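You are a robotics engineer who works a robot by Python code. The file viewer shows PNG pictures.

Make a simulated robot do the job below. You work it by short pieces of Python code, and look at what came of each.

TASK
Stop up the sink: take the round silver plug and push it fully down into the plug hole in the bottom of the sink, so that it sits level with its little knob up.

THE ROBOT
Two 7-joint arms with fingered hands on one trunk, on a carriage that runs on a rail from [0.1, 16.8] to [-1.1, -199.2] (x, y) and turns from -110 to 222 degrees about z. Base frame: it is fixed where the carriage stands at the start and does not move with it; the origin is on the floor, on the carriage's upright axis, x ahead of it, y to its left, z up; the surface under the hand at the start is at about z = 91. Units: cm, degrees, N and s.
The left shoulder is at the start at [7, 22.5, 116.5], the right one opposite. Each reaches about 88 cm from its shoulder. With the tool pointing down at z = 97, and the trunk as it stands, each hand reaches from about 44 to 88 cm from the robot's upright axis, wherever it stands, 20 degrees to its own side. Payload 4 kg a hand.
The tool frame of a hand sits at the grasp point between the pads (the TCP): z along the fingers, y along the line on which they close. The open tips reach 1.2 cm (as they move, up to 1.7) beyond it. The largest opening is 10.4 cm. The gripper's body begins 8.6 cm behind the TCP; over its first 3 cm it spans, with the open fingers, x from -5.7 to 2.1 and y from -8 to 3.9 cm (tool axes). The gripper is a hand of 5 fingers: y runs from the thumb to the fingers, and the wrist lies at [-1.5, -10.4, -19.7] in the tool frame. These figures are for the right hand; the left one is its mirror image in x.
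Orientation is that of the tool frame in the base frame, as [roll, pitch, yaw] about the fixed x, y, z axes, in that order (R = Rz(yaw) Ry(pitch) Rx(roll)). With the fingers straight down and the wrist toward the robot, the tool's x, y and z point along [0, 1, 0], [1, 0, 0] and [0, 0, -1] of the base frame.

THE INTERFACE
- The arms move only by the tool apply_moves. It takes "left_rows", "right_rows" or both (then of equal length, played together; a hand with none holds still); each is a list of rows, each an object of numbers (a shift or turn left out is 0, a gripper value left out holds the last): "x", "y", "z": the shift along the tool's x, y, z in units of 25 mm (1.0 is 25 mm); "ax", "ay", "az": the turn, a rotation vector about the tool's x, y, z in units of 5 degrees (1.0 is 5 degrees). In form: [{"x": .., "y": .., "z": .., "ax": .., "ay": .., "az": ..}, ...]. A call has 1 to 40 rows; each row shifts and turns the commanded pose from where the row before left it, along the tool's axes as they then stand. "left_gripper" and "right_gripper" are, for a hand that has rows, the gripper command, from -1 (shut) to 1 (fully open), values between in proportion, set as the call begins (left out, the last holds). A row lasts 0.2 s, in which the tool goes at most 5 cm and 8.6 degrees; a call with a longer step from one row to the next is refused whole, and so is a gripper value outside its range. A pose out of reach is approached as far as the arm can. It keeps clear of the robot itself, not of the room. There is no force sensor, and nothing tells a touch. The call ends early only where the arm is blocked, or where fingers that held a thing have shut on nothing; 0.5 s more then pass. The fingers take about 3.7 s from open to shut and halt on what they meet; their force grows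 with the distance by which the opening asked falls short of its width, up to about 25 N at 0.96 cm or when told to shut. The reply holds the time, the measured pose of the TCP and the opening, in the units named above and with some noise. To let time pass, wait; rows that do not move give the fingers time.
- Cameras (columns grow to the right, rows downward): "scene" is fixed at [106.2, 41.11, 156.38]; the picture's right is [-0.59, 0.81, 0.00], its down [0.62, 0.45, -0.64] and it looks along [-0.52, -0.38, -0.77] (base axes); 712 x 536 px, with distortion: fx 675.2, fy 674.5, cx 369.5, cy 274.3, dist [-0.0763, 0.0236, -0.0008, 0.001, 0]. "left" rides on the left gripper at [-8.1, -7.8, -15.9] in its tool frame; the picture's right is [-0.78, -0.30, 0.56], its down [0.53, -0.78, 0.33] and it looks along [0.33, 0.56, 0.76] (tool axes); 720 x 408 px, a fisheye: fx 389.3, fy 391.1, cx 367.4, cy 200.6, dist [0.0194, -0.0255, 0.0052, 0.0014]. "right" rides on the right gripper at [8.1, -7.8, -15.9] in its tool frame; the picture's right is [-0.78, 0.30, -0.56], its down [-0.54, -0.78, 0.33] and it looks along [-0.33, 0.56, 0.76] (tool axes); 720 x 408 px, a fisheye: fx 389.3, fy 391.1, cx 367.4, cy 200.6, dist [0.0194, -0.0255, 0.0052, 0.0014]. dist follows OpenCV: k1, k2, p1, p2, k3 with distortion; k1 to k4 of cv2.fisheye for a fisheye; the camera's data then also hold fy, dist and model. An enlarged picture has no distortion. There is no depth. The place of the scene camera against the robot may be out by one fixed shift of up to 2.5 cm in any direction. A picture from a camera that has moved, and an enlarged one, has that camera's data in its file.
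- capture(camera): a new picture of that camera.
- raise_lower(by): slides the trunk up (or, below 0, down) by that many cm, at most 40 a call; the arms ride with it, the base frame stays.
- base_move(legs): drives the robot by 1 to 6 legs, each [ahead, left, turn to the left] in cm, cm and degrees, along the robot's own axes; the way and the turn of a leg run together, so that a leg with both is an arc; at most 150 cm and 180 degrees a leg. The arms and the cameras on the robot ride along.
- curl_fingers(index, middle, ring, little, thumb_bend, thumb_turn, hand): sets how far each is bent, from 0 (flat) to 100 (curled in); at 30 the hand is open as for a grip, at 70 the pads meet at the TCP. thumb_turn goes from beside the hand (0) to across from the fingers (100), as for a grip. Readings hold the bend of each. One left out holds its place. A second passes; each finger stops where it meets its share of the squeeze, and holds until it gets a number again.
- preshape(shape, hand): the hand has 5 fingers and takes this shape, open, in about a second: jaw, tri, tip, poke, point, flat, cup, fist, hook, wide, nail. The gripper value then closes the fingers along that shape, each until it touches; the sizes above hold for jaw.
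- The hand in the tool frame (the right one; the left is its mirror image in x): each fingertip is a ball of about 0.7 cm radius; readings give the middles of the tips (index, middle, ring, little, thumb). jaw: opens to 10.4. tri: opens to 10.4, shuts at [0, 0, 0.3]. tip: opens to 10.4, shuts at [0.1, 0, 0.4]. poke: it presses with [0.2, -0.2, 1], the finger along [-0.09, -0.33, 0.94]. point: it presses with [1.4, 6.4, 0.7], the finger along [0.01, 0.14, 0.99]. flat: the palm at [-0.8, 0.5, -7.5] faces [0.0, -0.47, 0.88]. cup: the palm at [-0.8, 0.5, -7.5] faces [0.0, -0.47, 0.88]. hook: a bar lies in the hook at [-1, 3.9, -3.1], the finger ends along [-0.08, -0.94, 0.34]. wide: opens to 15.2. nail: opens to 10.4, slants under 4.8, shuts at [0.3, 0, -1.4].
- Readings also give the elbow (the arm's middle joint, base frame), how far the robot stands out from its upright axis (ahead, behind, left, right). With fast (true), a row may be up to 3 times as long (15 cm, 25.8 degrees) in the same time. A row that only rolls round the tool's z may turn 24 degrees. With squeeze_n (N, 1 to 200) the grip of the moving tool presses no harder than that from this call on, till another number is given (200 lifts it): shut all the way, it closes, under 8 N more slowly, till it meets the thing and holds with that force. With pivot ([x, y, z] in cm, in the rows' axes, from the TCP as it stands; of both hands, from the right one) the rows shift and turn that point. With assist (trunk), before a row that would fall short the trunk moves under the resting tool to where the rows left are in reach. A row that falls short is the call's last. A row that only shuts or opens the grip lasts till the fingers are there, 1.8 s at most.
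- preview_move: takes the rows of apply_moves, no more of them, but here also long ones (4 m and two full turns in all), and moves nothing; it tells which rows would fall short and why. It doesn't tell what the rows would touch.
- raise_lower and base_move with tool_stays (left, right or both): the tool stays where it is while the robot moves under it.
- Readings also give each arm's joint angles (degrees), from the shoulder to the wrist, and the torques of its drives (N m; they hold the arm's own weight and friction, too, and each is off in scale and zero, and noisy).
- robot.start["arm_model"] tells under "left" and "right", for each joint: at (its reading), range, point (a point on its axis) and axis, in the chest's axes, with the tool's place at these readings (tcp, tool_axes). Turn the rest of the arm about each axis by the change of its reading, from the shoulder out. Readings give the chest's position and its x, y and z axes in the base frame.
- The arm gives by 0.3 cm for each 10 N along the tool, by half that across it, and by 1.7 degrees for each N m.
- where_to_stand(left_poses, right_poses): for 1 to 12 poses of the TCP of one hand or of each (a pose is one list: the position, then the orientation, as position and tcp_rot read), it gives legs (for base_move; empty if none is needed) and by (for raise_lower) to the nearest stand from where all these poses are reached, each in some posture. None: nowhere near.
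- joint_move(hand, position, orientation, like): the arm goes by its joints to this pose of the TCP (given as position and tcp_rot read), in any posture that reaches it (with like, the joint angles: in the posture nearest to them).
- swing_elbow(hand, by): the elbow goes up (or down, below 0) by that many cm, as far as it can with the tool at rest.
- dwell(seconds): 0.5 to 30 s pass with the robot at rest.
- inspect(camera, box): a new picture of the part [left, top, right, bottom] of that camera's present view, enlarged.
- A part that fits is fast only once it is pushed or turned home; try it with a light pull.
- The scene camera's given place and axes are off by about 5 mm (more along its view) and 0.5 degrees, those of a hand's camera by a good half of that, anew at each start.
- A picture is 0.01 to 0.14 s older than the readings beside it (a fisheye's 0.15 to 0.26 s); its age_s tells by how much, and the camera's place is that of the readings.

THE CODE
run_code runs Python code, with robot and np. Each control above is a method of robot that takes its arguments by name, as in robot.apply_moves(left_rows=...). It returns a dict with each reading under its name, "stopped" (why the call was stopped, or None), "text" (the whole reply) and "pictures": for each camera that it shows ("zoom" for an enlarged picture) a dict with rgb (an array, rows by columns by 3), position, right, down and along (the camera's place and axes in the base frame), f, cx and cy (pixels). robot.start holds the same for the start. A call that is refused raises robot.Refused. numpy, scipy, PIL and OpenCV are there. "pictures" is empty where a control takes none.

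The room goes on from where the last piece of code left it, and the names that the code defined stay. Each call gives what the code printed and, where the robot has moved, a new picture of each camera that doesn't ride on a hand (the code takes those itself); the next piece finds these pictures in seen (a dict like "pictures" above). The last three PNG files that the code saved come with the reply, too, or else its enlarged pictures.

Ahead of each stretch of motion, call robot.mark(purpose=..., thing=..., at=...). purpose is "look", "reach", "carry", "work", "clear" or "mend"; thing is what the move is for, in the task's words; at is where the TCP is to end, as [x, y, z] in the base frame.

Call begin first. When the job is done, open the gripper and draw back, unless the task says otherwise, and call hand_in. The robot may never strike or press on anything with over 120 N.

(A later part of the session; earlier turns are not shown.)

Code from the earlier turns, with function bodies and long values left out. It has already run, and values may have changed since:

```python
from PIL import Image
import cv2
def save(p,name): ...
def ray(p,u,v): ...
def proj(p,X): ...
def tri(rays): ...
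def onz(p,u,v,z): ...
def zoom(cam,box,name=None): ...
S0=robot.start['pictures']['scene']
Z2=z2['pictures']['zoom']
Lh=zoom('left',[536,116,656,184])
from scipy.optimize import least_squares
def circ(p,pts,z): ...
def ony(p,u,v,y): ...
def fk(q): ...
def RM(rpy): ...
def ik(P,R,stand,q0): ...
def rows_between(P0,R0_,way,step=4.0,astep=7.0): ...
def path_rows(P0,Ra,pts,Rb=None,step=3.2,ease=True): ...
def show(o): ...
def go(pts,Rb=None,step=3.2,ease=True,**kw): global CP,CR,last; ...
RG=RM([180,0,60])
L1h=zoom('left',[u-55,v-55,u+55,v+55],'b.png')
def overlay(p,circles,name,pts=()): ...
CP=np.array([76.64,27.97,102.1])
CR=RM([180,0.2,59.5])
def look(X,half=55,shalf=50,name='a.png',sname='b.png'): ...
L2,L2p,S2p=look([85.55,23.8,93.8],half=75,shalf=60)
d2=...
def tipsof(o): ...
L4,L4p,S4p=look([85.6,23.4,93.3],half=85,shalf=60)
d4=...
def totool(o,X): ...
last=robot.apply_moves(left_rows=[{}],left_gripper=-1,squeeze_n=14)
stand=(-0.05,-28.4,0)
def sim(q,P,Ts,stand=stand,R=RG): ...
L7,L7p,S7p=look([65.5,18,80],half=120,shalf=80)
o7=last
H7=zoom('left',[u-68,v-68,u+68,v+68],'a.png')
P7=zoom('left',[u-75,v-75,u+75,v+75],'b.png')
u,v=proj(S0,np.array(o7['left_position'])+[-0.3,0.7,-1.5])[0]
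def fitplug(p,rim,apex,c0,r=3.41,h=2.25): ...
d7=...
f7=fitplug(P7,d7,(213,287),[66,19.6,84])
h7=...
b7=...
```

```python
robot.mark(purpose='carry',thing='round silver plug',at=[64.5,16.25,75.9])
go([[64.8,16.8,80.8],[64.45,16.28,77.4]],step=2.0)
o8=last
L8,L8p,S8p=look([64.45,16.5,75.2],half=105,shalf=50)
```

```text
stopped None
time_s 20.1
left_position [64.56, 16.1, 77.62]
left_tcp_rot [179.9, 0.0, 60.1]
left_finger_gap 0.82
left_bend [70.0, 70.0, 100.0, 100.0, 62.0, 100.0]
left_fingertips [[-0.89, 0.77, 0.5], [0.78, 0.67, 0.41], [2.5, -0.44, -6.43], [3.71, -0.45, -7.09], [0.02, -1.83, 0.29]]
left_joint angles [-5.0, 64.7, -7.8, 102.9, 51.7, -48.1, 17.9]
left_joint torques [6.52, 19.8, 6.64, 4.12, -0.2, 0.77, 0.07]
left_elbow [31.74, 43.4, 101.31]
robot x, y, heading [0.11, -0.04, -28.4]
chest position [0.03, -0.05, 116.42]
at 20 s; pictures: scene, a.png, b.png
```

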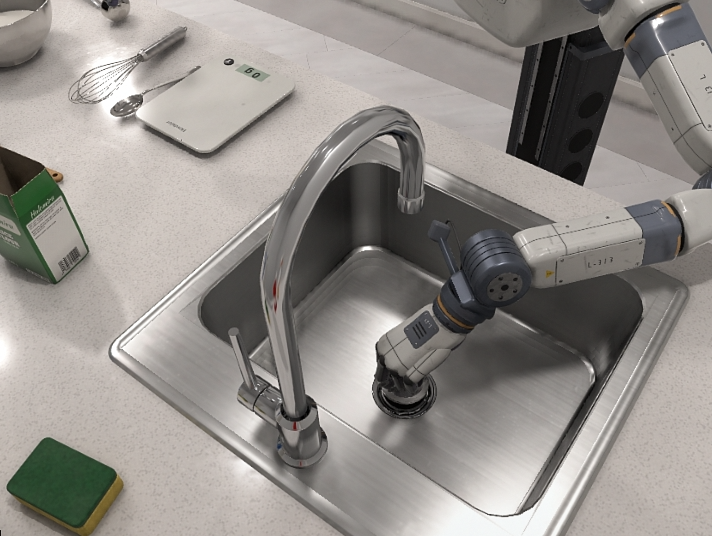

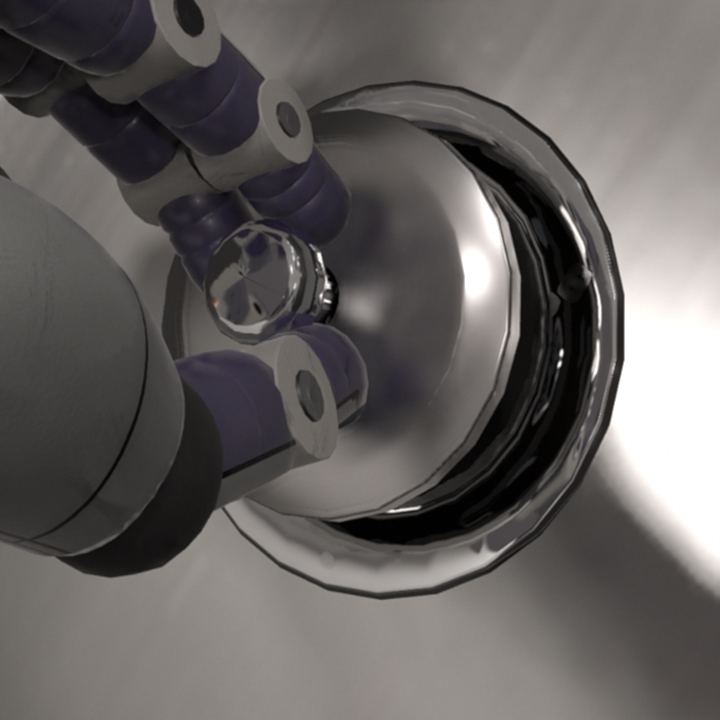

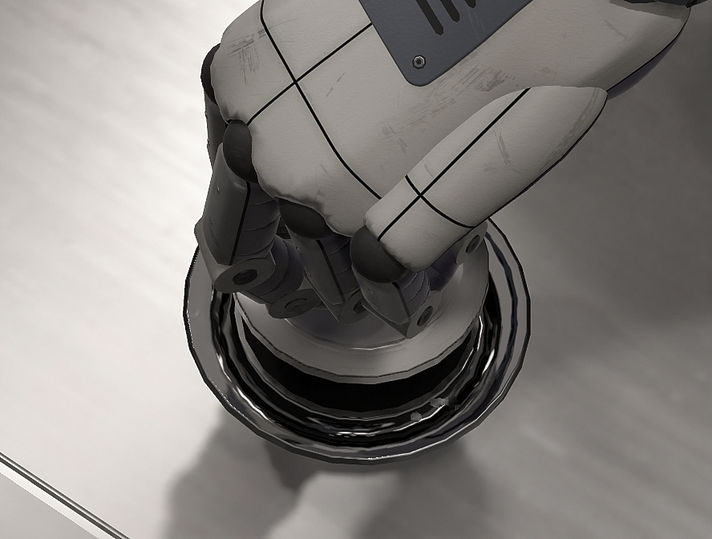

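```python
d8=[(355,110),(405,121),(443,143),(478,183),(500,228),(511,275),(508,330),(494,385),(468,432),(432,473),(385,505),(333,517),(285,513),(246,497),(163,320),(168,280),(176,255)]
h8=[(365,85),(415,81),(462,88),(505,107),(547,137),(583,182),(608,232),(623,295),(624,360),(610,425),(582,482),(541,535),(490,572),(437,594),(380,598),(325,588),(275,563),(238,528),(320,102)]
f8=fitplug(L8p,d8,(245,275),[64.5,16.4,76.3]);print('held',f8,f8[0]-o8['left_position'])
for z in (74,74.2,74.4,74.6): print(z,circ(L8p,h8,z),circ(H7,h7,z)[0])
sp=[(234,297),(244,328),(268,354),(297,371),(335,378),(378,377),(420,364),(452,343),(476,314),(488,282),(488,245)]
sh=[(183,300),(188,345),(207,388),(240,425),(285,452),(335,463),(385,462),(435,447),(480,418),(512,380),(530,335),(529,285),(513,245),(193,255)]
for z in (74.3,74.0): print('scene',circ(S8p,sp,z+f8[0][2]-74.3),circ(S8p,sh,z))
q,e,pts=ik([64.5,16.25,74.8],RG,stand,np.array(o8['left_joint angles']));print(q,pts[3],pts[5])
```

```text
held (array([64.53, 16.26, 76.17]), array([ 0.85, -0.44]), np.float64(0.02765589499503296)) [-0.03  0.16 -1.45]
74 (array([64.68, 16.33,  4.65]), np.float64(0.034583495602587)) [64.53 16.48  4.63]
74.2 (array([64.57, 16.3 ,  4.6 ]), np.float64(0.03422915649958913)) [64.46 16.48  4.6 ]
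74.4 (array([64.46, 16.27,  4.55]), np.float64(0.03387481739627418)) [64.4  16.48  4.57]
74.6 (array([64.35, 16.23,  4.5 ]), np.float64(0.03352047829425686)) [64.34 16.48  4.53]
scene (array([64.78, 16.65,  3.42]), np.float64(0.15116008608401987)) (array([64.91, 16.87,  4.53]), np.float64(0.08606442157151495))
scene (array([64.62, 16.56,  3.43]), np.float64(0.15172546542186627)) (array([64.76, 16.78,  4.54]), np.float64(0.08637898447332581))
[ -5.03  62.25  -9.47 100.03  49.89 -45.57  16.49] [ 31.58  42.48 100.23] [56.21 22.77 94.52]
at 20 s; pictures: none, as the robot has not moved
```

```python
robot.mark(purpose='work',thing='round silver plug into the plug hole',at=[64.55,16.3,75.7])
go([[64.5,16.34,75.7]],step=0.5)
o9=last
L9,L9p,S9p=look([64.45,16.5,74.8],half=115,shalf=50)
```

```text
stopped None
time_s 21.6
left_position [64.59, 16.49, 75.9]
left_tcp_rot [179.9, -0.1, 60.1]
left_finger_gap 0.83
left_bend [70.0, 70.0, 100.0, 100.0, 62.0, 100.0]
left_fingertips [[-0.89, 0.77, 0.5], [0.78, 0.67, 0.41], [2.5, -0.44, -6.43], [3.71, -0.45, -7.09], [0.02, -1.83, 0.29]]
left_joint angles [-4.7, 63.1, -9.0, 101.0, 50.6, -46.6, 16.8]
left_joint torques [7.05, 17.57, 5.42, 3.65, -0.07, 0.67, -0.06]
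left_elbow [31.58, 42.7, 100.5]
robot x, y, heading [0.11, -0.04, -28.4]
chest position [-0.18, -0.02, 116.5]
at 22 s; pictures: scene, a.png, b.png
```

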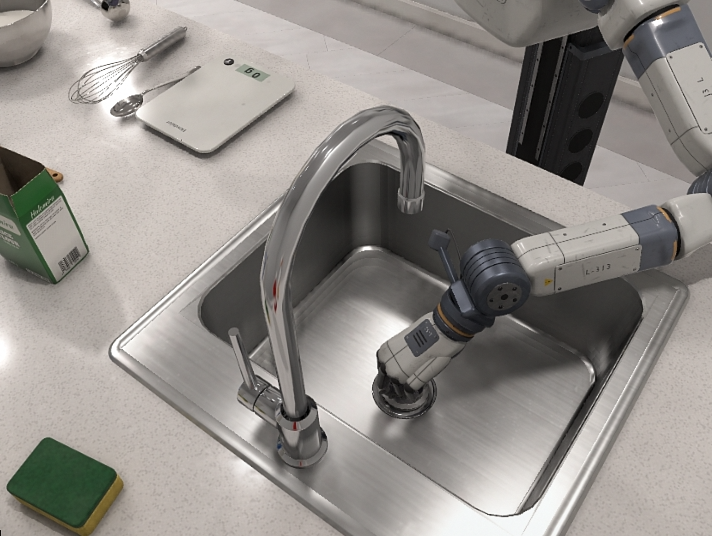

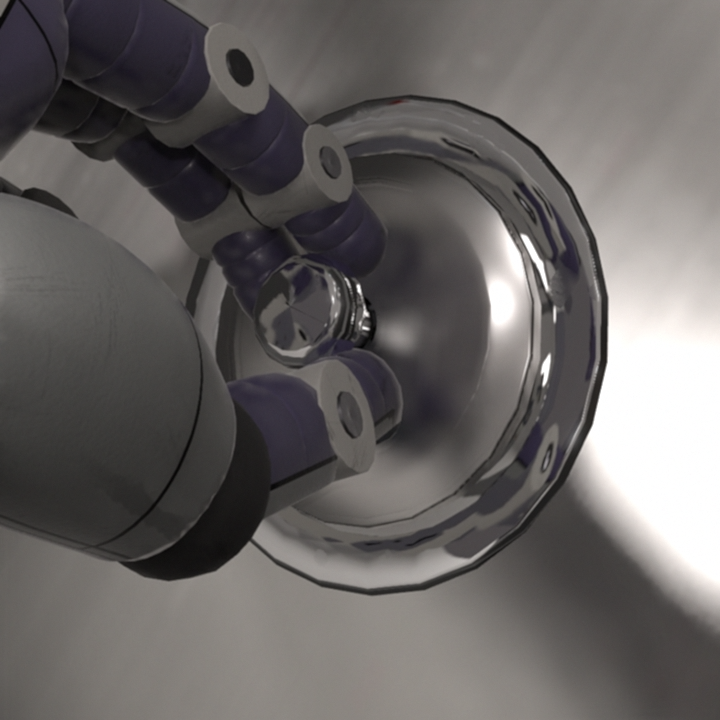

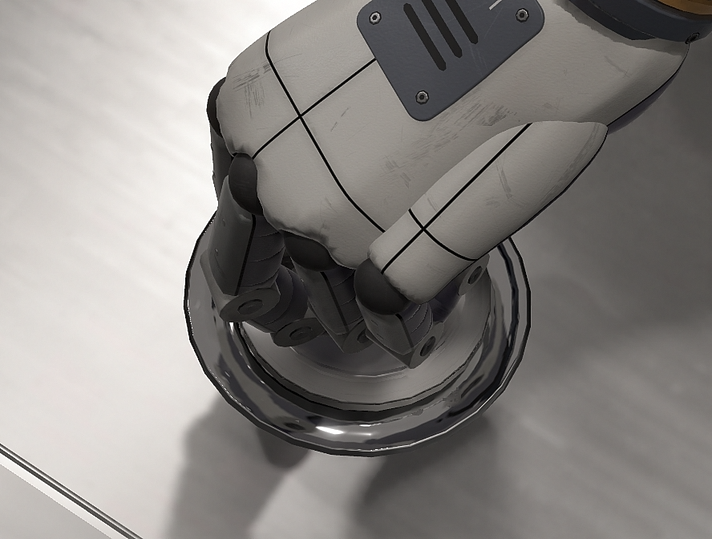

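```python
d9=[(390,153),(435,163),(470,185),(500,220),(523,262),(532,305),(529,355),(516,405),(493,447),(460,487),(415,515),(370,525),(325,522),(292,506),(219,355),(223,315),(230,290)]
h9=[(365,100),(412,95),(457,101),(500,118),(538,148),(572,190),(596,238),(609,297),(608,360),(593,425),(565,483),(524,533),(475,570),(423,591),(370,594),(318,585),(272,560),(322,116),(186,305),(198,260)]
f9=fitplug(L9p,d9,(290,305),[64.5,16.4,74.5]);print('held',f9,f9[0]-o9['left_position'])
for z in (74,74.2,74.4,74.6): print(z,circ(L9p,h9,z))
u,v=proj(L9,[62.5,14.5,74.4])[0];zoom('left',[u-60,v-60,u+60,v+60],'a.png');
R9=robot.capture(camera='right')['pictures']['right'];print(proj(R9,[64.5,16.4,74.4]))
```

```text
held (array([64.49, 16.49, 74.4 ]), array([1.68, 0.26]), np.float64(0.048595431349441665)) [-0.1 -0.  -1.5]
74 (array([64.62, 16.41,  4.66]), np.float64(0.023865494487424144))
74.2 (array([64.5 , 16.37,  4.6 ]), np.float64(0.02359658749126403))
74.4 (array([64.38, 16.34,  4.55]), np.float64(0.02332768051225287))
74.6 (array([64.26, 16.3 ,  4.5 ]), np.float64(0.02305877355074326))
[[-94.78 204.5 ]]
at 22 s; pictures: a.png
```

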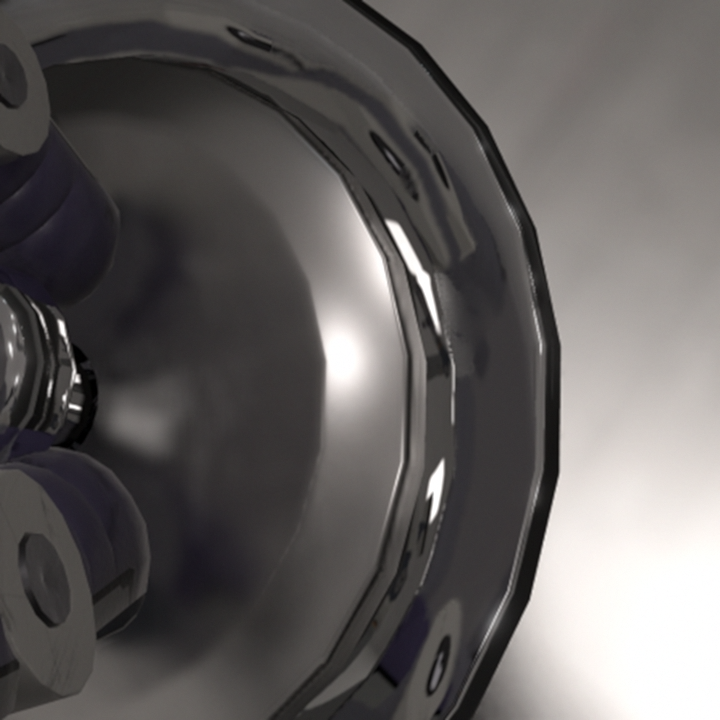

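```python
def force(o,ref):
    q=np.array(o['left_joint angles']);C=RM([0,0,-28.4])
    J=np.array([(fk(q+np.eye(7)[i]*0.1)[0]-fk(q)[0])/np.radians(0.1)/100 for i in range(7)])@C.T
    dt=np.array(o['left_joint torques'])-ref['left_joint torques']
    return np.linalg.lstsq(J,dt,rcond=None)[0]
print(force(o9,o8))
robot.mark(purpose='work',thing='round silver plug, press it home in the plug hole',at=[64.5,16.27,75.1])
go([[64.5,16.26,75.1]],step=0.25,ease=False)
o10=last;print('F',force(o10,o8))
L10,L10p,S10p=look([64.45,16.5,74.8],half=115,shalf=50)
```

```text
[ 5.43 -4.91 -6.75]
stopped None
time_s 22.4
left_position [64.58, 16.14, 75.94]
left_tcp_rot [179.7, -0.1, 60.1]
left_finger_gap 0.71
left_bend [70.0, 70.0, 100.0, 100.0, 62.0, 100.0]
left_fingertips [[-0.97, 0.63, 0.43], [0.78, 0.67, 0.41], [2.5, -0.44, -6.43], [3.71, -0.45, -7.09], [0.01, -1.91, 0.28]]
left_joint angles [-4.3, 62.8, -9.2, 100.7, 50.4, -46.5, 16.7]
left_joint torques [3.96, 14.21, 2.45, 2.53, 0.37, 0.26, -0.09]
left_elbow [31.86, 42.71, 100.65]
robot x, y, heading [0.11, -0.04, -28.4]
chest position [-0.22, 0.17, 116.42]
F [  7.61  -8.52 -17.  ]
at 22 s; pictures: scene, a.png, b.png
```

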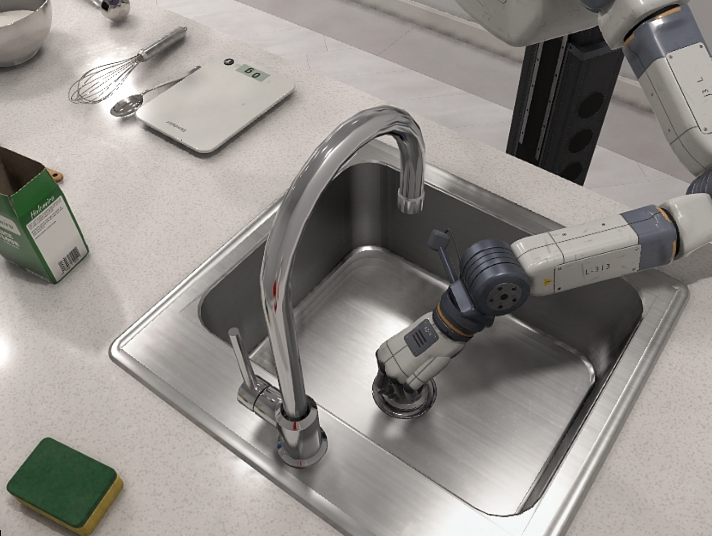

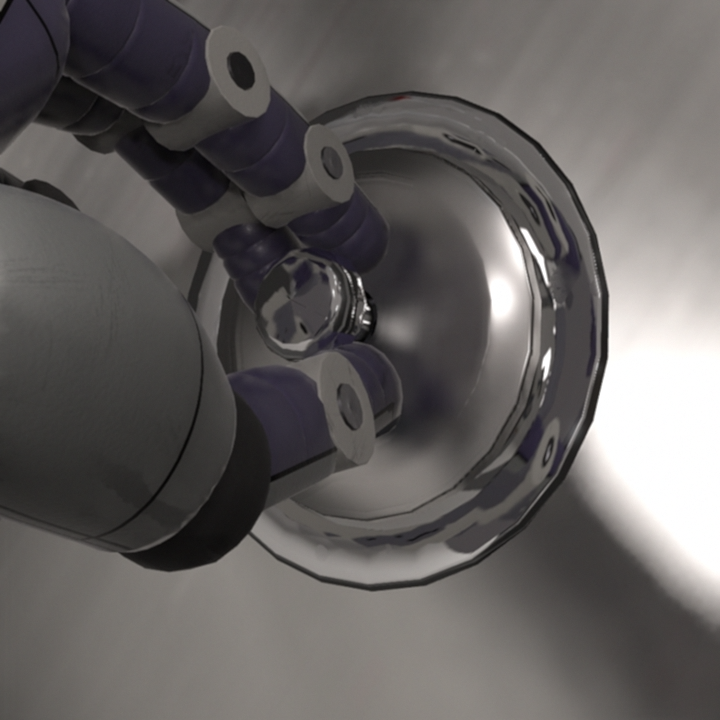

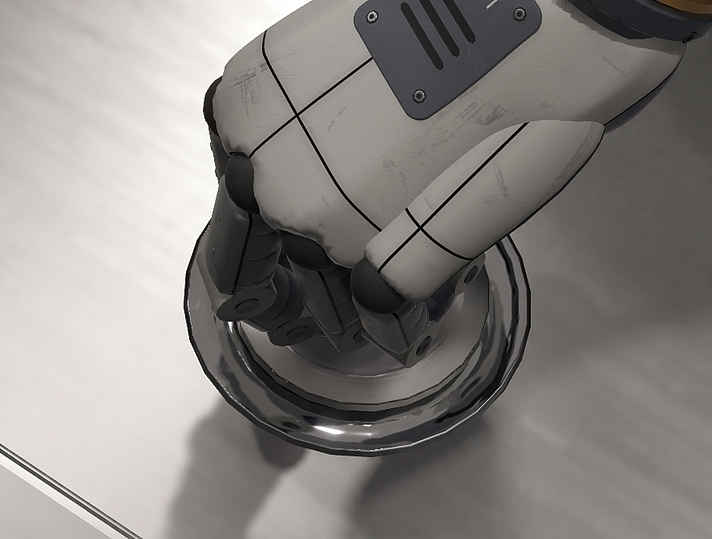

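```python
go([[64.47,16.3,74.5]],step=0.2,ease=False)
o11=last;print('F',force(o11,o8))
L11,L11p,S11p=look([64.45,16.5,74.8],half=115,shalf=50)
```

```text
stopped None
time_s 23.5
left_position [64.58, 16.26, 75.8]
left_tcp_rot [179.6, 0.0, 59.9]
left_finger_gap 0.78
left_bend [70.0, 70.0, 100.0, 100.0, 62.0, 100.0]
left_fingertips [[-0.76, 0.74, 0.44], [0.98, 0.58, 0.43], [2.5, -0.44, -6.43], [3.71, -0.45, -7.09], [0.11, -1.84, 0.27]]
left_joint angles [-4.1, 62.7, -9.4, 100.4, 50.6, -46.4, 16.4]
left_joint torques [-0.9, 12.11, -1.12, 0.44, 0.21, -0.47, -0.26]
left_elbow [31.66, 42.65, 100.35]
robot x, y, heading [0.11, -0.04, -28.5]
chest position [-0.31, -0.02, 116.55]
F [  7.18  -7.81 -26.79]
at 24 s; pictures: scene, a.png, b.png
```

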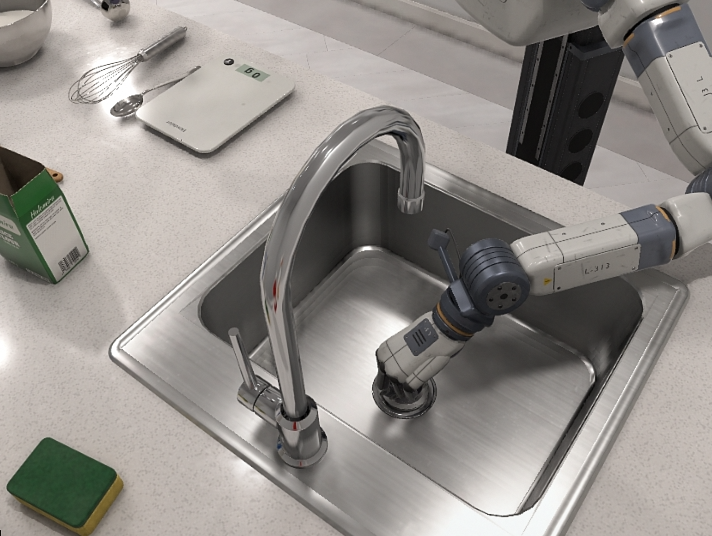

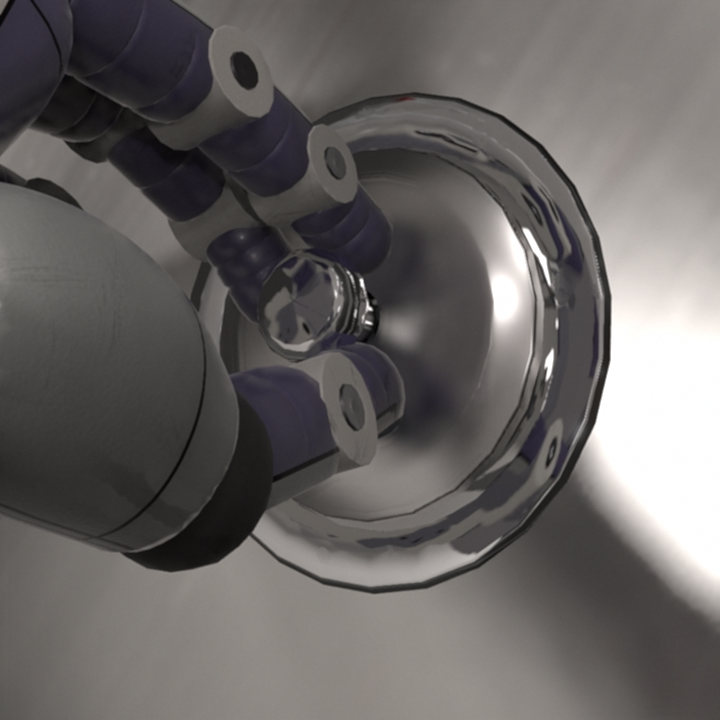

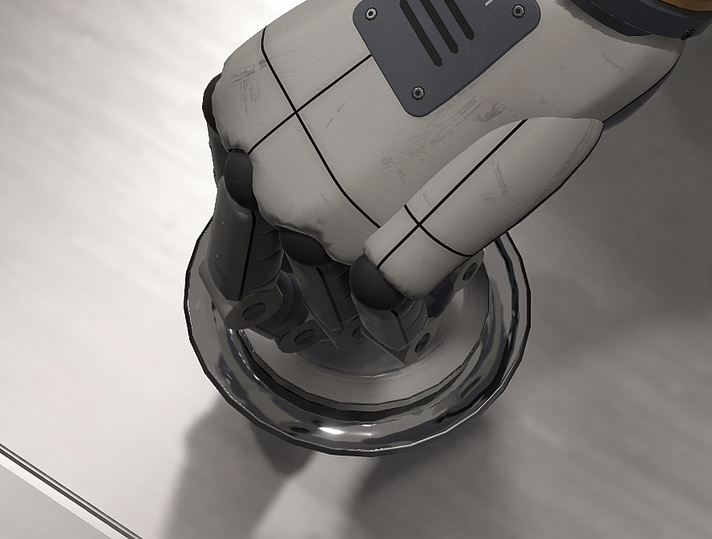

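```python
robot.mark(purpose='work',thing='round silver plug, light pull to check its seat',at=[64.5,16.3,76.2])
go([[64.5,16.3,76.2]],step=0.45,ease=False)
o12=last;print('F',force(o12,o8))
L12,L12p,S12p=look([64.45,16.5,74.8],half=115,shalf=50)
```

```text
stopped None
time_s 24.7
left_position [64.4, 16.19, 76.17]
left_tcp_rot [179.9, 0.0, 59.9]
left_finger_gap 0.74
left_bend [69.0, 70.0, 100.0, 100.0, 63.0, 100.0]
left_fingertips [[-0.8, 0.77, 0.45], [0.98, 0.73, 0.27], [2.5, -0.44, -6.43], [3.71, -0.45, -7.09], [-0.03, -1.87, 0.33]]
left_joint angles [-4.9, 63.4, -8.7, 101.8, 50.6, -47.1, 17.4]
left_joint torques [7.02, 19.26, 6.78, 4.28, -0.2, 0.73, -0.05]
left_elbow [31.73, 42.88, 100.97]
robot x, y, heading [0.11, -0.04, -28.5]
chest position [-0.02, -0.07, 116.46]
F [ 1.26 -1.4  -0.75]
at 25 s; pictures: scene, a.png, b.png
```

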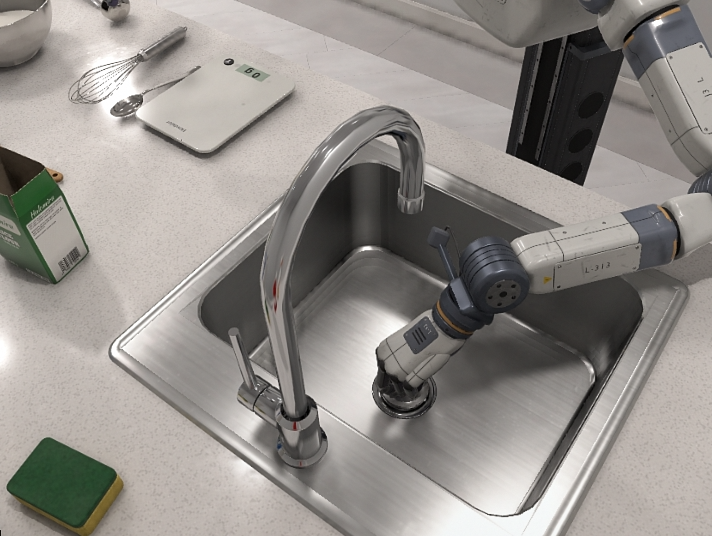

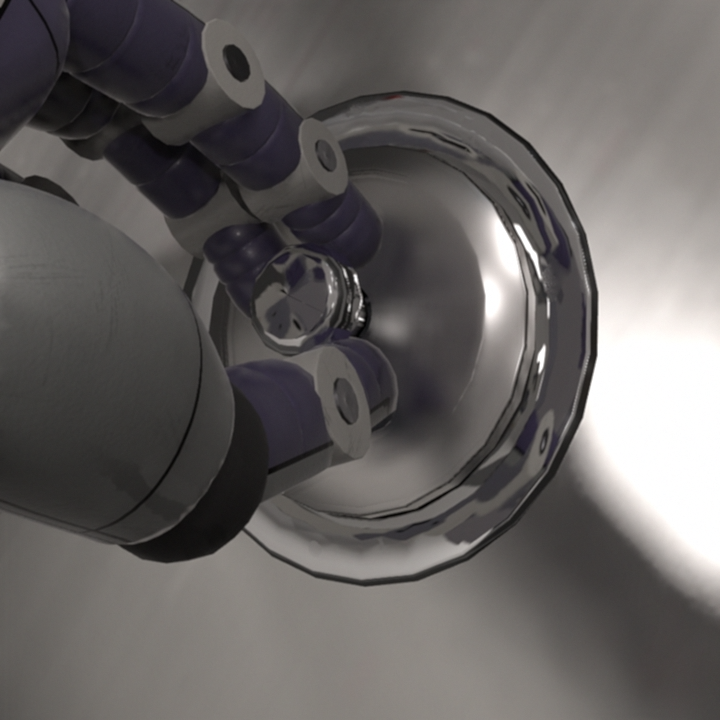

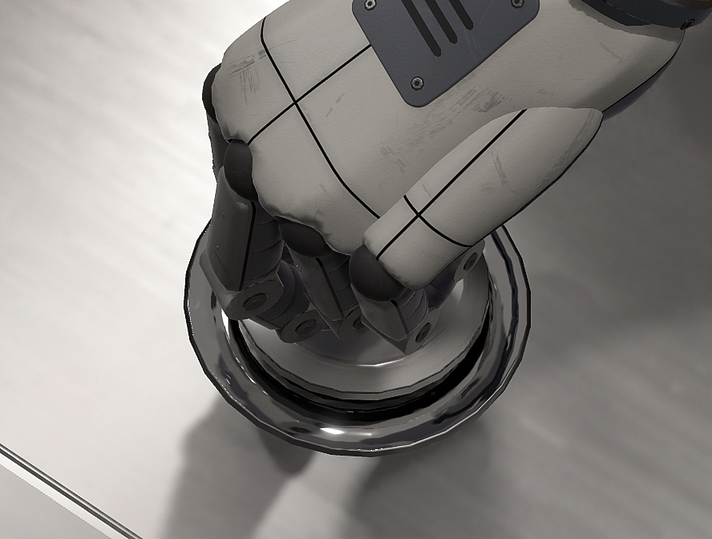

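```python
from scipy.ndimage import map_coordinates,gaussian_filter1d
def unwrap(p,c,z,r0=2.6,r1=5.0,nr=240,na=1080):
    a=np.linspace(0,2*np.pi,na,endpoint=False);rr=np.linspace(r0,r1,nr,endpoint=False)
    A,Rr=np.meshgrid(a,rr);X=np.stack([c[0]+Rr*np.cos(A),c[1]+Rr*np.sin(A),z+0*A],-1).reshape(-1,3)-p['position']
    w=X@p['along'];u=p['cx']+p['f']*(X@p['right'])/w;v=p['cy']+p['f']*(X@p['down'])/w
    return cv2.remap(p['rgb'],u.reshape(nr,na).astype('f4'),v.reshape(nr,na).astype('f4'),cv2.INTER_CUBIC)
def fitflange(p,c,z=74.2):
    c=np.array(c,float);r_=4.57
    for it,w in enumerate((0.35,0.2,0.15)):
        U=unwrap(p,c,z,r_-w,r_+w,60,180).astype(float).mean(2)
        g=gaussian_filter1d(np.log(U+10),1.5,axis=0,order=1);i=g.argmax(0);s_=g.max(0)
        a=np.linspace(0,2*np.pi,180,endpoint=False);rr=r_-w+i*2*w/60
        P=np.stack([c[0]+rr*np.cos(a),c[1]+rr*np.sin(a)],1)[s_>np.percentile(s_,35)]
        s=least_squares(lambda x:np.linalg.norm(P-x[:2],axis=1)-x[2],[*c,r_],loss='cauchy',f_scale=0.03)
        c=s.x[:2];r_=s.x[2]
    return c,r_
def strip(p,c0,label):
    c,r_=fitflange(p,c0);print(label,c,round(r_,3),'cam dir',np.degrees(np.arctan2(*(p['position'][:2]-c)[::-1])).round(0),'tan',(np.linalg.norm(p['position'][:2]-c)/(p['position'][2]-74.2)).round(2))
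    U=unwrap(p,c,74.2);U=(255*(U/255.)**0.6).astype('u1')
    for rr in (3,3.4,4,4.6):
        for x in range(0,1080,90): cv2.line(U,(x,int((rr-2.6)*100)),(x+8,int((rr-2.6)*100)),(255,0,0),1)
    cv2.putText(U,label,(5,232),0,0.6,(255,255,0),2);return U
Image.fromarray(np.vstack([strip(H7,[64.46,16.48],'H7'),strip(Z2,[64.87,16.87],'Z2'),strip(L1h,[64.44,16.5],'L1h'),strip(Lh,[64.43,16.1],'Lh')])).save('a.png')
Image.fromarray(np.vstack([strip(L11p,[64.5,16.3],'L11'),strip(S11p,[64.87,16.87],'S11'),strip(L12p,[64.5,16.3],'L12'),strip(S12p,[64.87,16.87],'S12')])).save('b.png')
```

```text
H7 [64.42 16.4 ] 4.478 cam dir 180.0 tan 0.31
Z2 [64.87 16.87] 4.5 cam dir 30.0 tan 0.58
L1h [64.42 16.51] 4.581 cam dir 79.0 tan 0.2
Lh [64.45 16.15] 4.571 cam dir 151.0 tan 0.5
L11 [64.49 16.32] 4.573 cam dir -163.0 tan 0.63
S11 [64.88 16.87] 4.498 cam dir 30.0 tan 0.58
L12 [64.69 16.38] 4.647 cam dir -163.0 tan 0.64
S12 [64.88 16.87] 4.5 cam dir 30.0 tan 0.58
at 25 s; pictures: a.png, b.png
```

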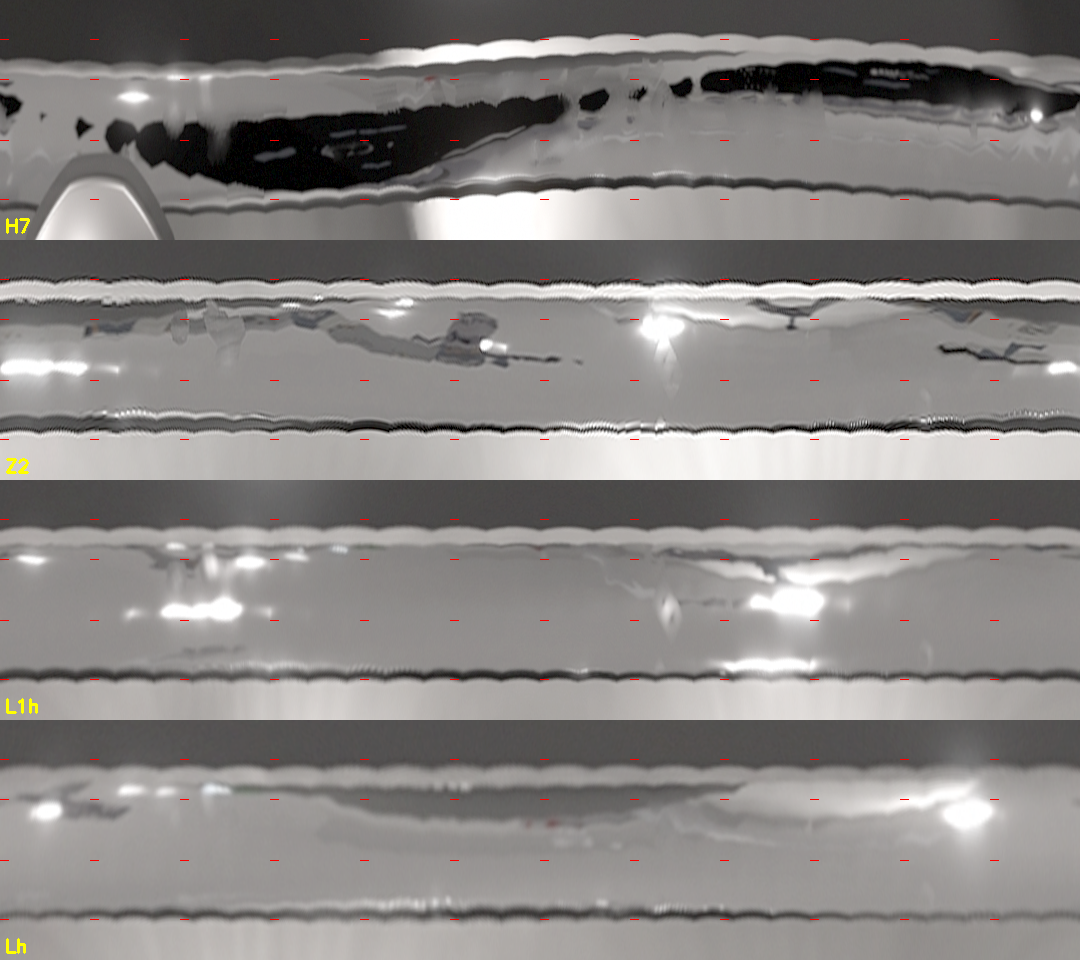

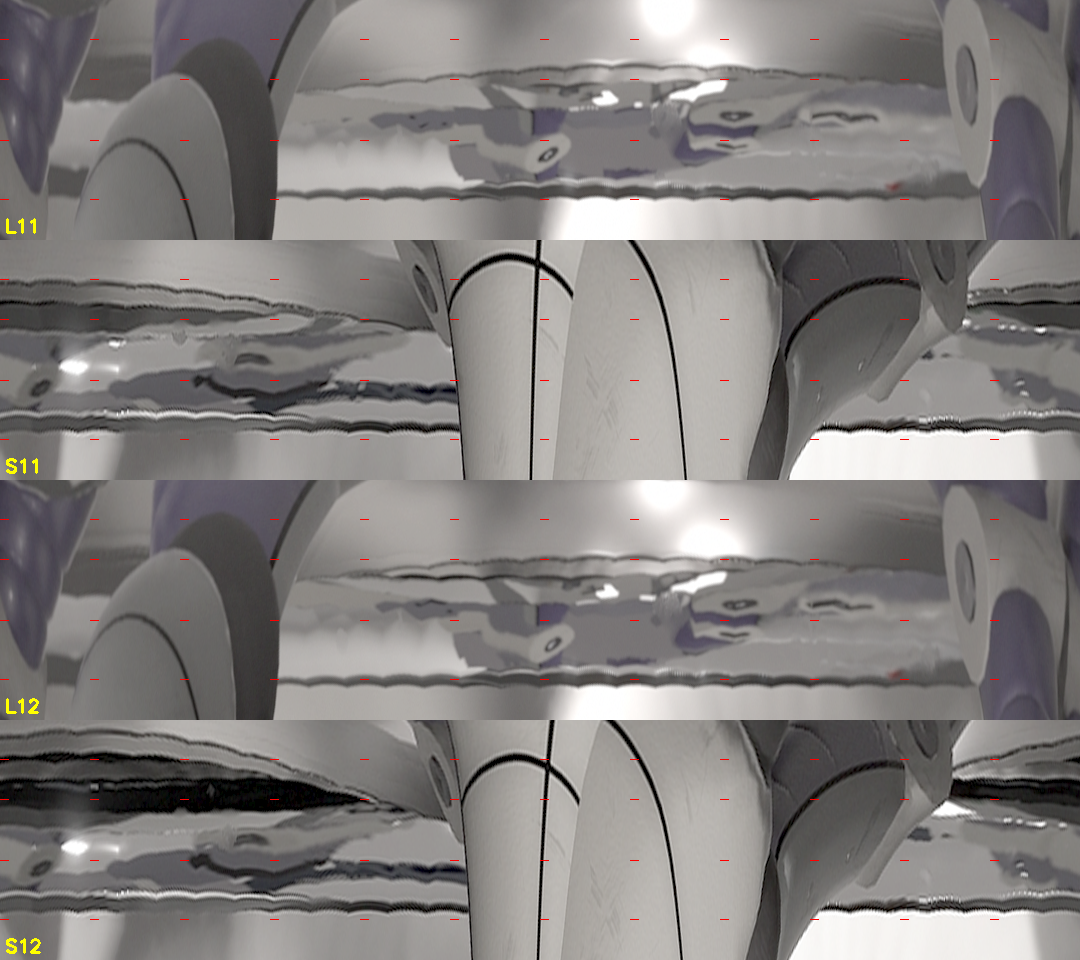

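```python
robot.mark(purpose='work',thing='round silver plug, lift clear and press it home again',at=[64.62,16.29,75.8])
rows=path_rows(CP,CR,[[64.56,16.3,77.3]],step=0.55,ease=False)+path_rows(np.array([64.56,16.3,77.3]),CR,[[64.62,16.29,76.5],[64.62,16.29,75.75]],step=0.45)+[{}]
last=robot.apply_moves(left_rows=rows);CP=np.array([64.62,16.29,75.75]);show(last)
o13=last;print('F',force(o13,o8))
L13,L13p,S13p=look([64.45,16.5,74.8],half=115,shalf=50)
Image.fromarray(np.vstack([strip(L11p,[64.5,16.3],'L11'),strip(S11p,[64.87,16.87],'S11'),strip(L13p,[64.5,16.3],'L13'),strip(S13p,[64.87,16.87],'S13')])).save('c.png')
```

```text
stopped None
time_s 26.7
left_position [64.54, 16.12, 75.74]
left_tcp_rot [179.9, 0.1, 60.0]
left_finger_gap 0.71
left_bend [69.0, 70.0, 100.0, 100.0, 62.0, 100.0]
left_fingertips [[-0.77, 0.72, 0.36], [0.98, 0.73, 0.27], [2.5, -0.44, -6.43], [3.71, -0.45, -7.09], [0.07, -1.83, 0.35]]
left_joint angles [-4.6, 63.1, -9.0, 101.1, 50.6, -46.6, 16.9]
left_joint torques [6.24, 18.62, 5.6, 3.44, 0.09, 0.53, -0.13]
left_elbow [31.73, 42.99, 100.51]
robot x, y, heading [0.11, -0.04, -28.4]
chest position [-0.06, -0.06, 116.49]
F [ 2.5  -1.95 -4.33]
L11 [64.49 16.32] 4.573 cam dir -163.0 tan 0.63
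S11 [64.88 16.87] 4.498 cam dir 30.0 tan 0.58
L13 [64.56 16.26] 4.591 cam dir -163.0 tan 0.63
S13 [64.88 16.87] 4.499 cam dir 30.0 tan 0.58
at 27 s; pictures: scene, a.png, b.png, c.png
```

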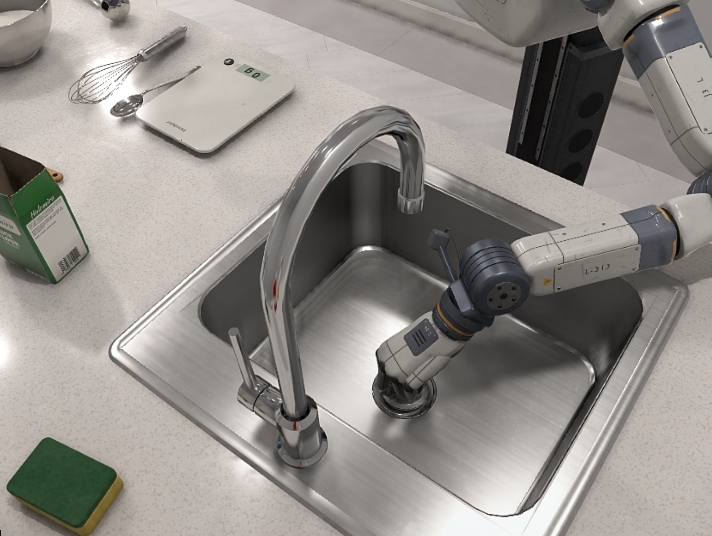

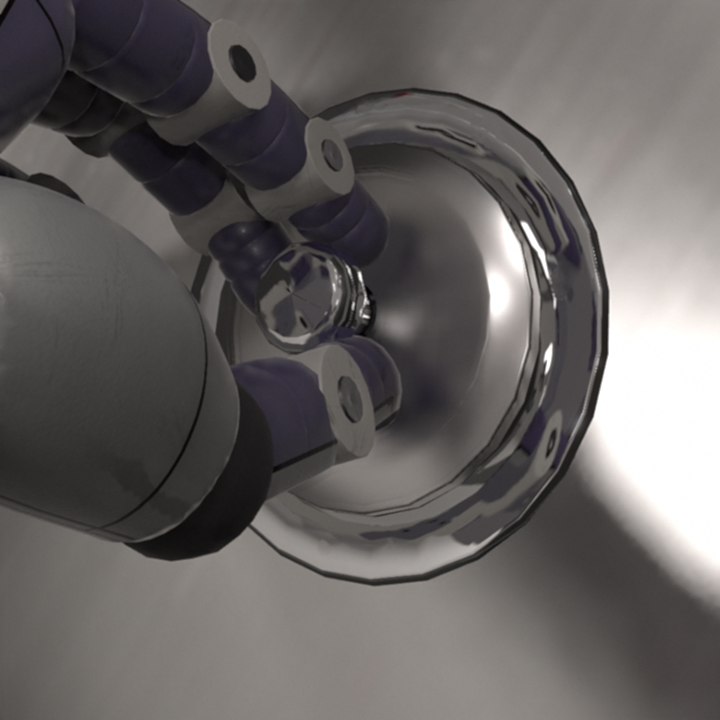

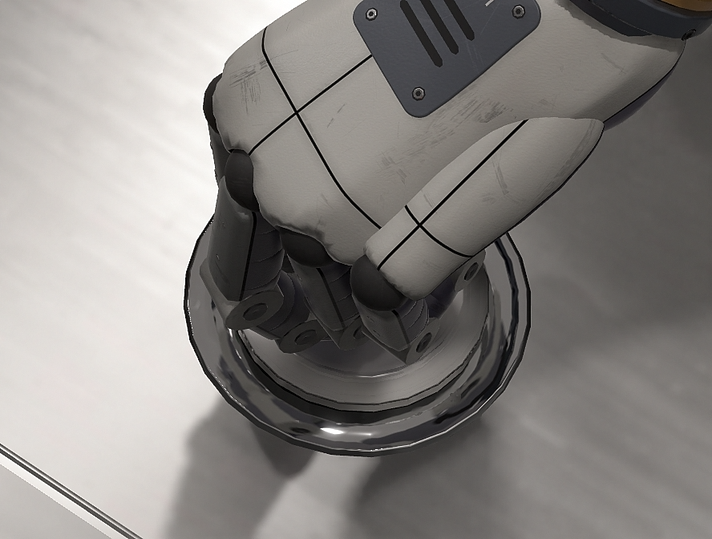

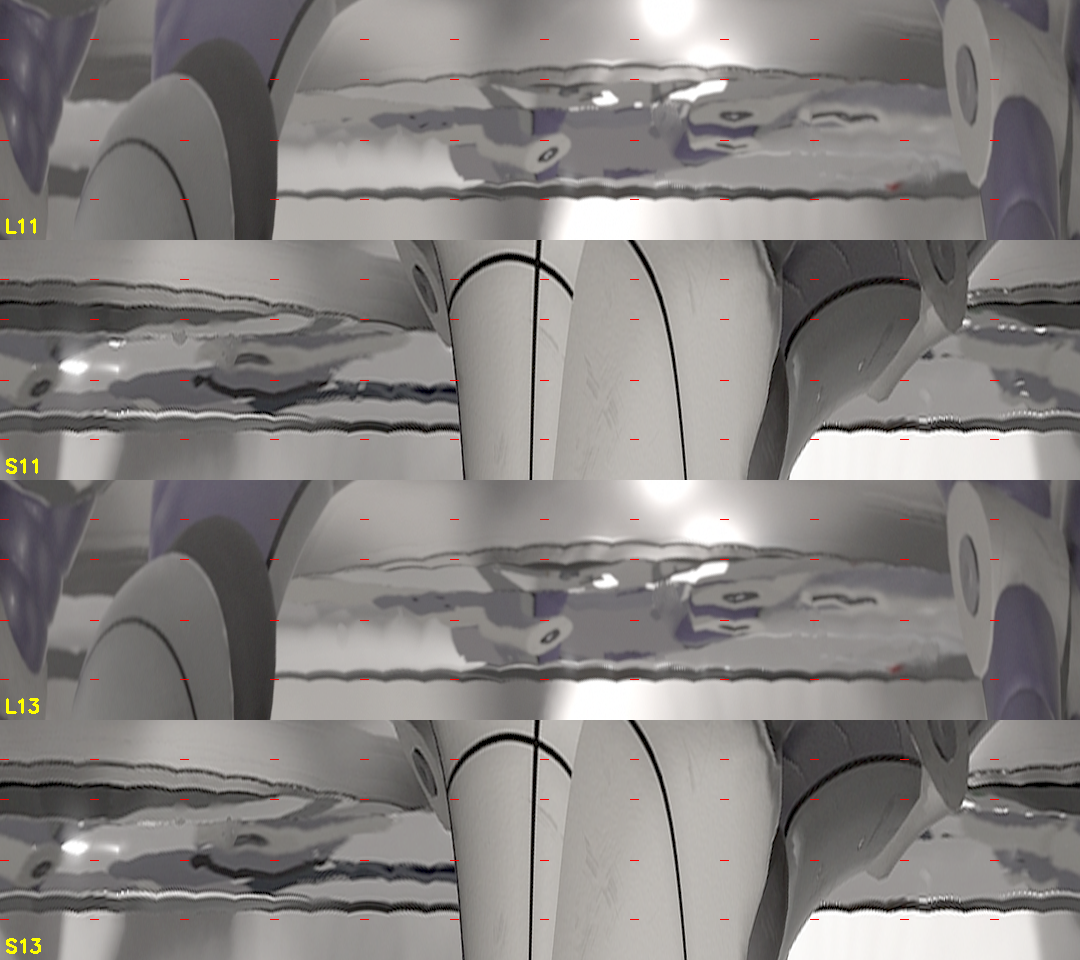

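```python
robot.mark(purpose='work',thing='round silver plug, nudge it into its seat',at=[64.85,16.42,75.7])
rows=path_rows(CP,CR,[[64.87,16.43,75.7]],step=0.1,ease=False)+[{}]
last=robot.apply_moves(left_rows=rows);CP=np.array([64.87,16.43,75.7]);show(last)
o14=last;print('F',force(o14,o8))
L14,L14p,S14p=look([64.45,16.5,74.8],half=115,shalf=50)
Image.fromarray(np.vstack([strip(L13p,[64.5,16.3],'L13'),strip(S13p,[64.87,16.87],'S13'),strip(L14p,[64.5,16.3],'L14'),strip(S14p,[64.87,16.87],'S14')])).save('c.png')
```

```text
stopped None
time_s 27.6
left_position [64.82, 16.28, 75.89]
left_tcp_rot [179.9, 0.2, 59.9]
left_finger_gap 0.71
left_bend [69.0, 70.0, 100.0, 100.0, 62.0, 100.0]
left_fingertips [[-0.77, 0.72, 0.36], [0.98, 0.73, 0.27], [2.5, -0.44, -6.43], [3.71, -0.45, -7.09], [0.07, -1.83, 0.35]]
left_joint angles [-4.1, 63.1, -9.3, 100.6, 51.3, -46.6, 16.3]
left_joint torques [6.98, 20.45, 5.79, 3.24, -0.42, 0.6, -0.09]
left_elbow [31.89, 42.78, 100.64]
robot x, y, heading [0.11, -0.04, -28.5]
chest position [0.05, -0.09, 116.43]
F [ 1.7   0.7  -1.48]
L13 [64.56 16.26] 4.591 cam dir -163.0 tan 0.63
S13 [64.88 16.87] 4.499 cam dir 30.0 tan 0.58
L14 [64.69 16.39] 4.608 cam dir -163.0 tan 0.63
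S14 [64.88 16.87] 4.499 cam dir 30.0 tan 0.58
at 28 s; pictures: scene, a.png, b.png, c.png
```

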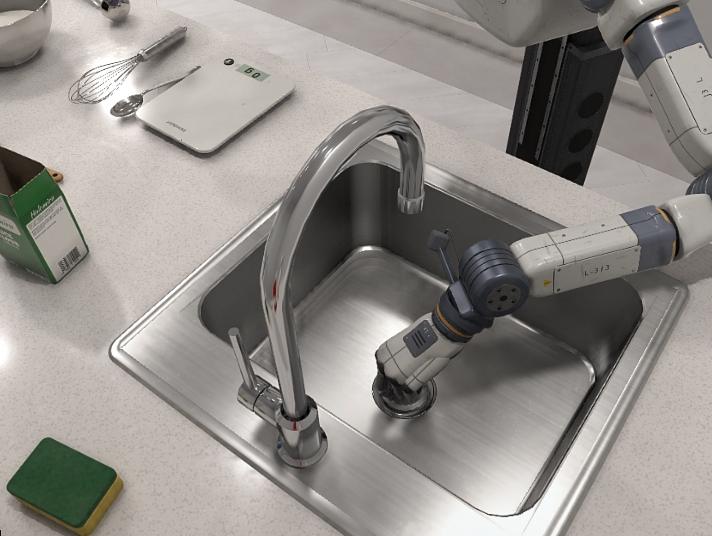

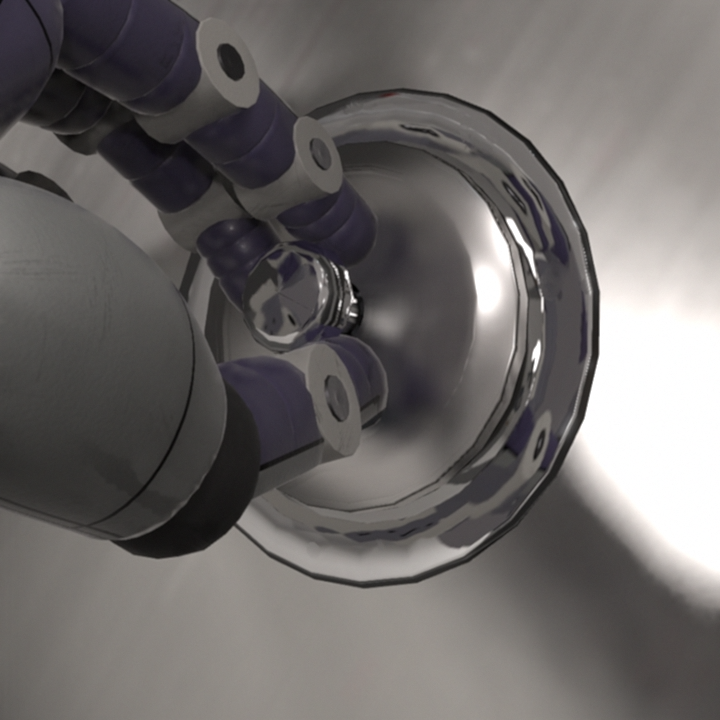

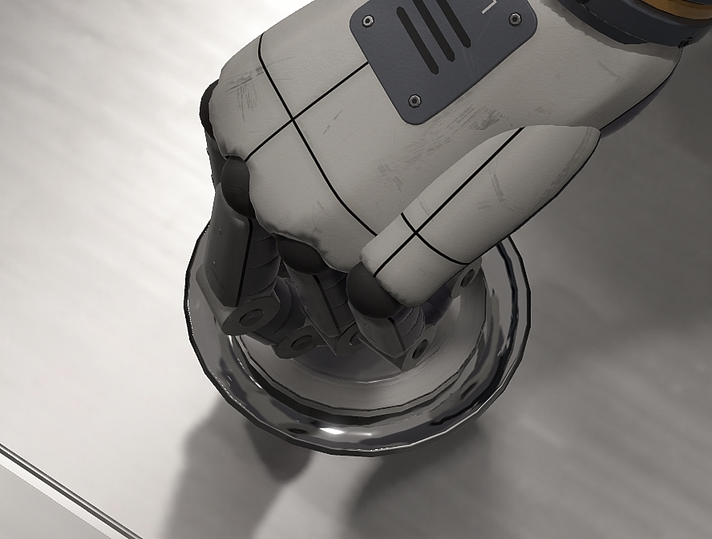

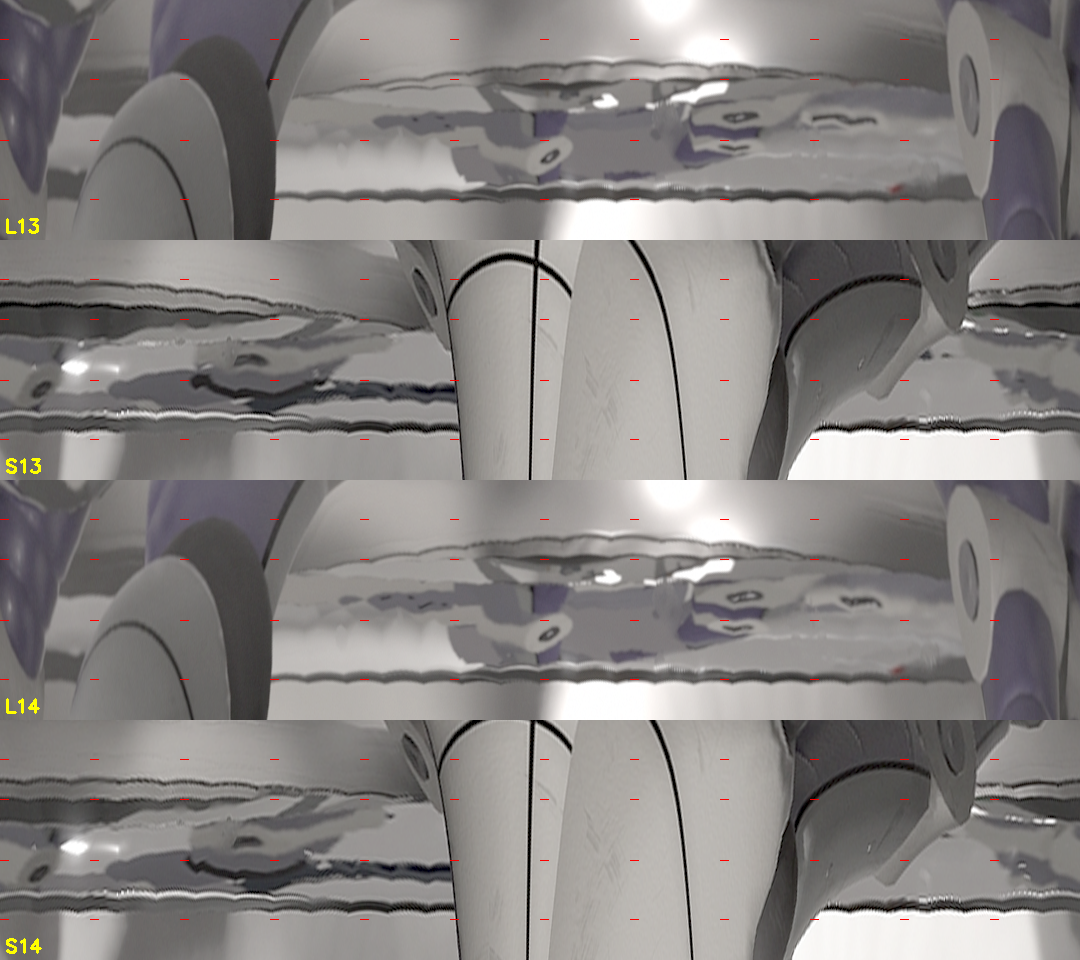

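```python
robot.mark(purpose='work',thing='round silver plug, press it home in the plug hole',at=[64.83,16.42,75.6])
rows=path_rows(CP,CR,[[64.83,16.42,74.3]],step=0.3,ease=False)+[{}]
last=robot.apply_moves(left_rows=rows);CP=np.array([64.83,16.42,74.3]);show(last)
o15=last;print('F',force(o15,o8))
L15,L15p,S15p=look([64.45,16.5,74.8],half=115,shalf=50)
Image.fromarray(np.vstack([strip(L14p,[64.5,16.3],'L14'),strip(S14p,[64.87,16.87],'S14'),strip(L15p,[64.6,16.3],'L15'),strip(S15p,[64.87,16.87],'S15')])).save('c.png')
```

```text
stopped None
time_s 28.9
left_position [64.85, 16.27, 75.92]
left_tcp_rot [179.6, 0.1, 59.9]
left_finger_gap 0.88
left_bend [70.0, 70.0, 100.0, 100.0, 62.0, 100.0]
left_fingertips [[-0.8, 0.58, 0.48], [0.92, 0.57, 0.34], [2.5, -0.44, -6.43], [3.71, -0.45, -7.09], [0.16, -1.81, 0.24]]
left_joint angles [-3.2, 62.5, -9.9, 99.5, 51.2, -46.2, 15.5]
left_joint torques [-2.65, 12.92, -0.66, -1.47, -0.48, -0.74, -0.34]
left_elbow [32.18, 42.65, 99.9]
robot x, y, heading [0.11, -0.04, -28.4]
chest position [-0.49, 0.02, 116.46]
F [  8.06  -3.89 -28.36]
L14 [64.69 16.39] 4.608 cam dir -163.0 tan 0.63
S14 [64.88 16.87] 4.499 cam dir 30.0 tan 0.58
L15 [64.57 16.25] 4.581 cam dir -163.0 tan 0.62
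S15 [64.88 16.87] 4.499 cam dir 30.0 tan 0.58
at 29 s; pictures: scene, a.png, b.png, c.png
```

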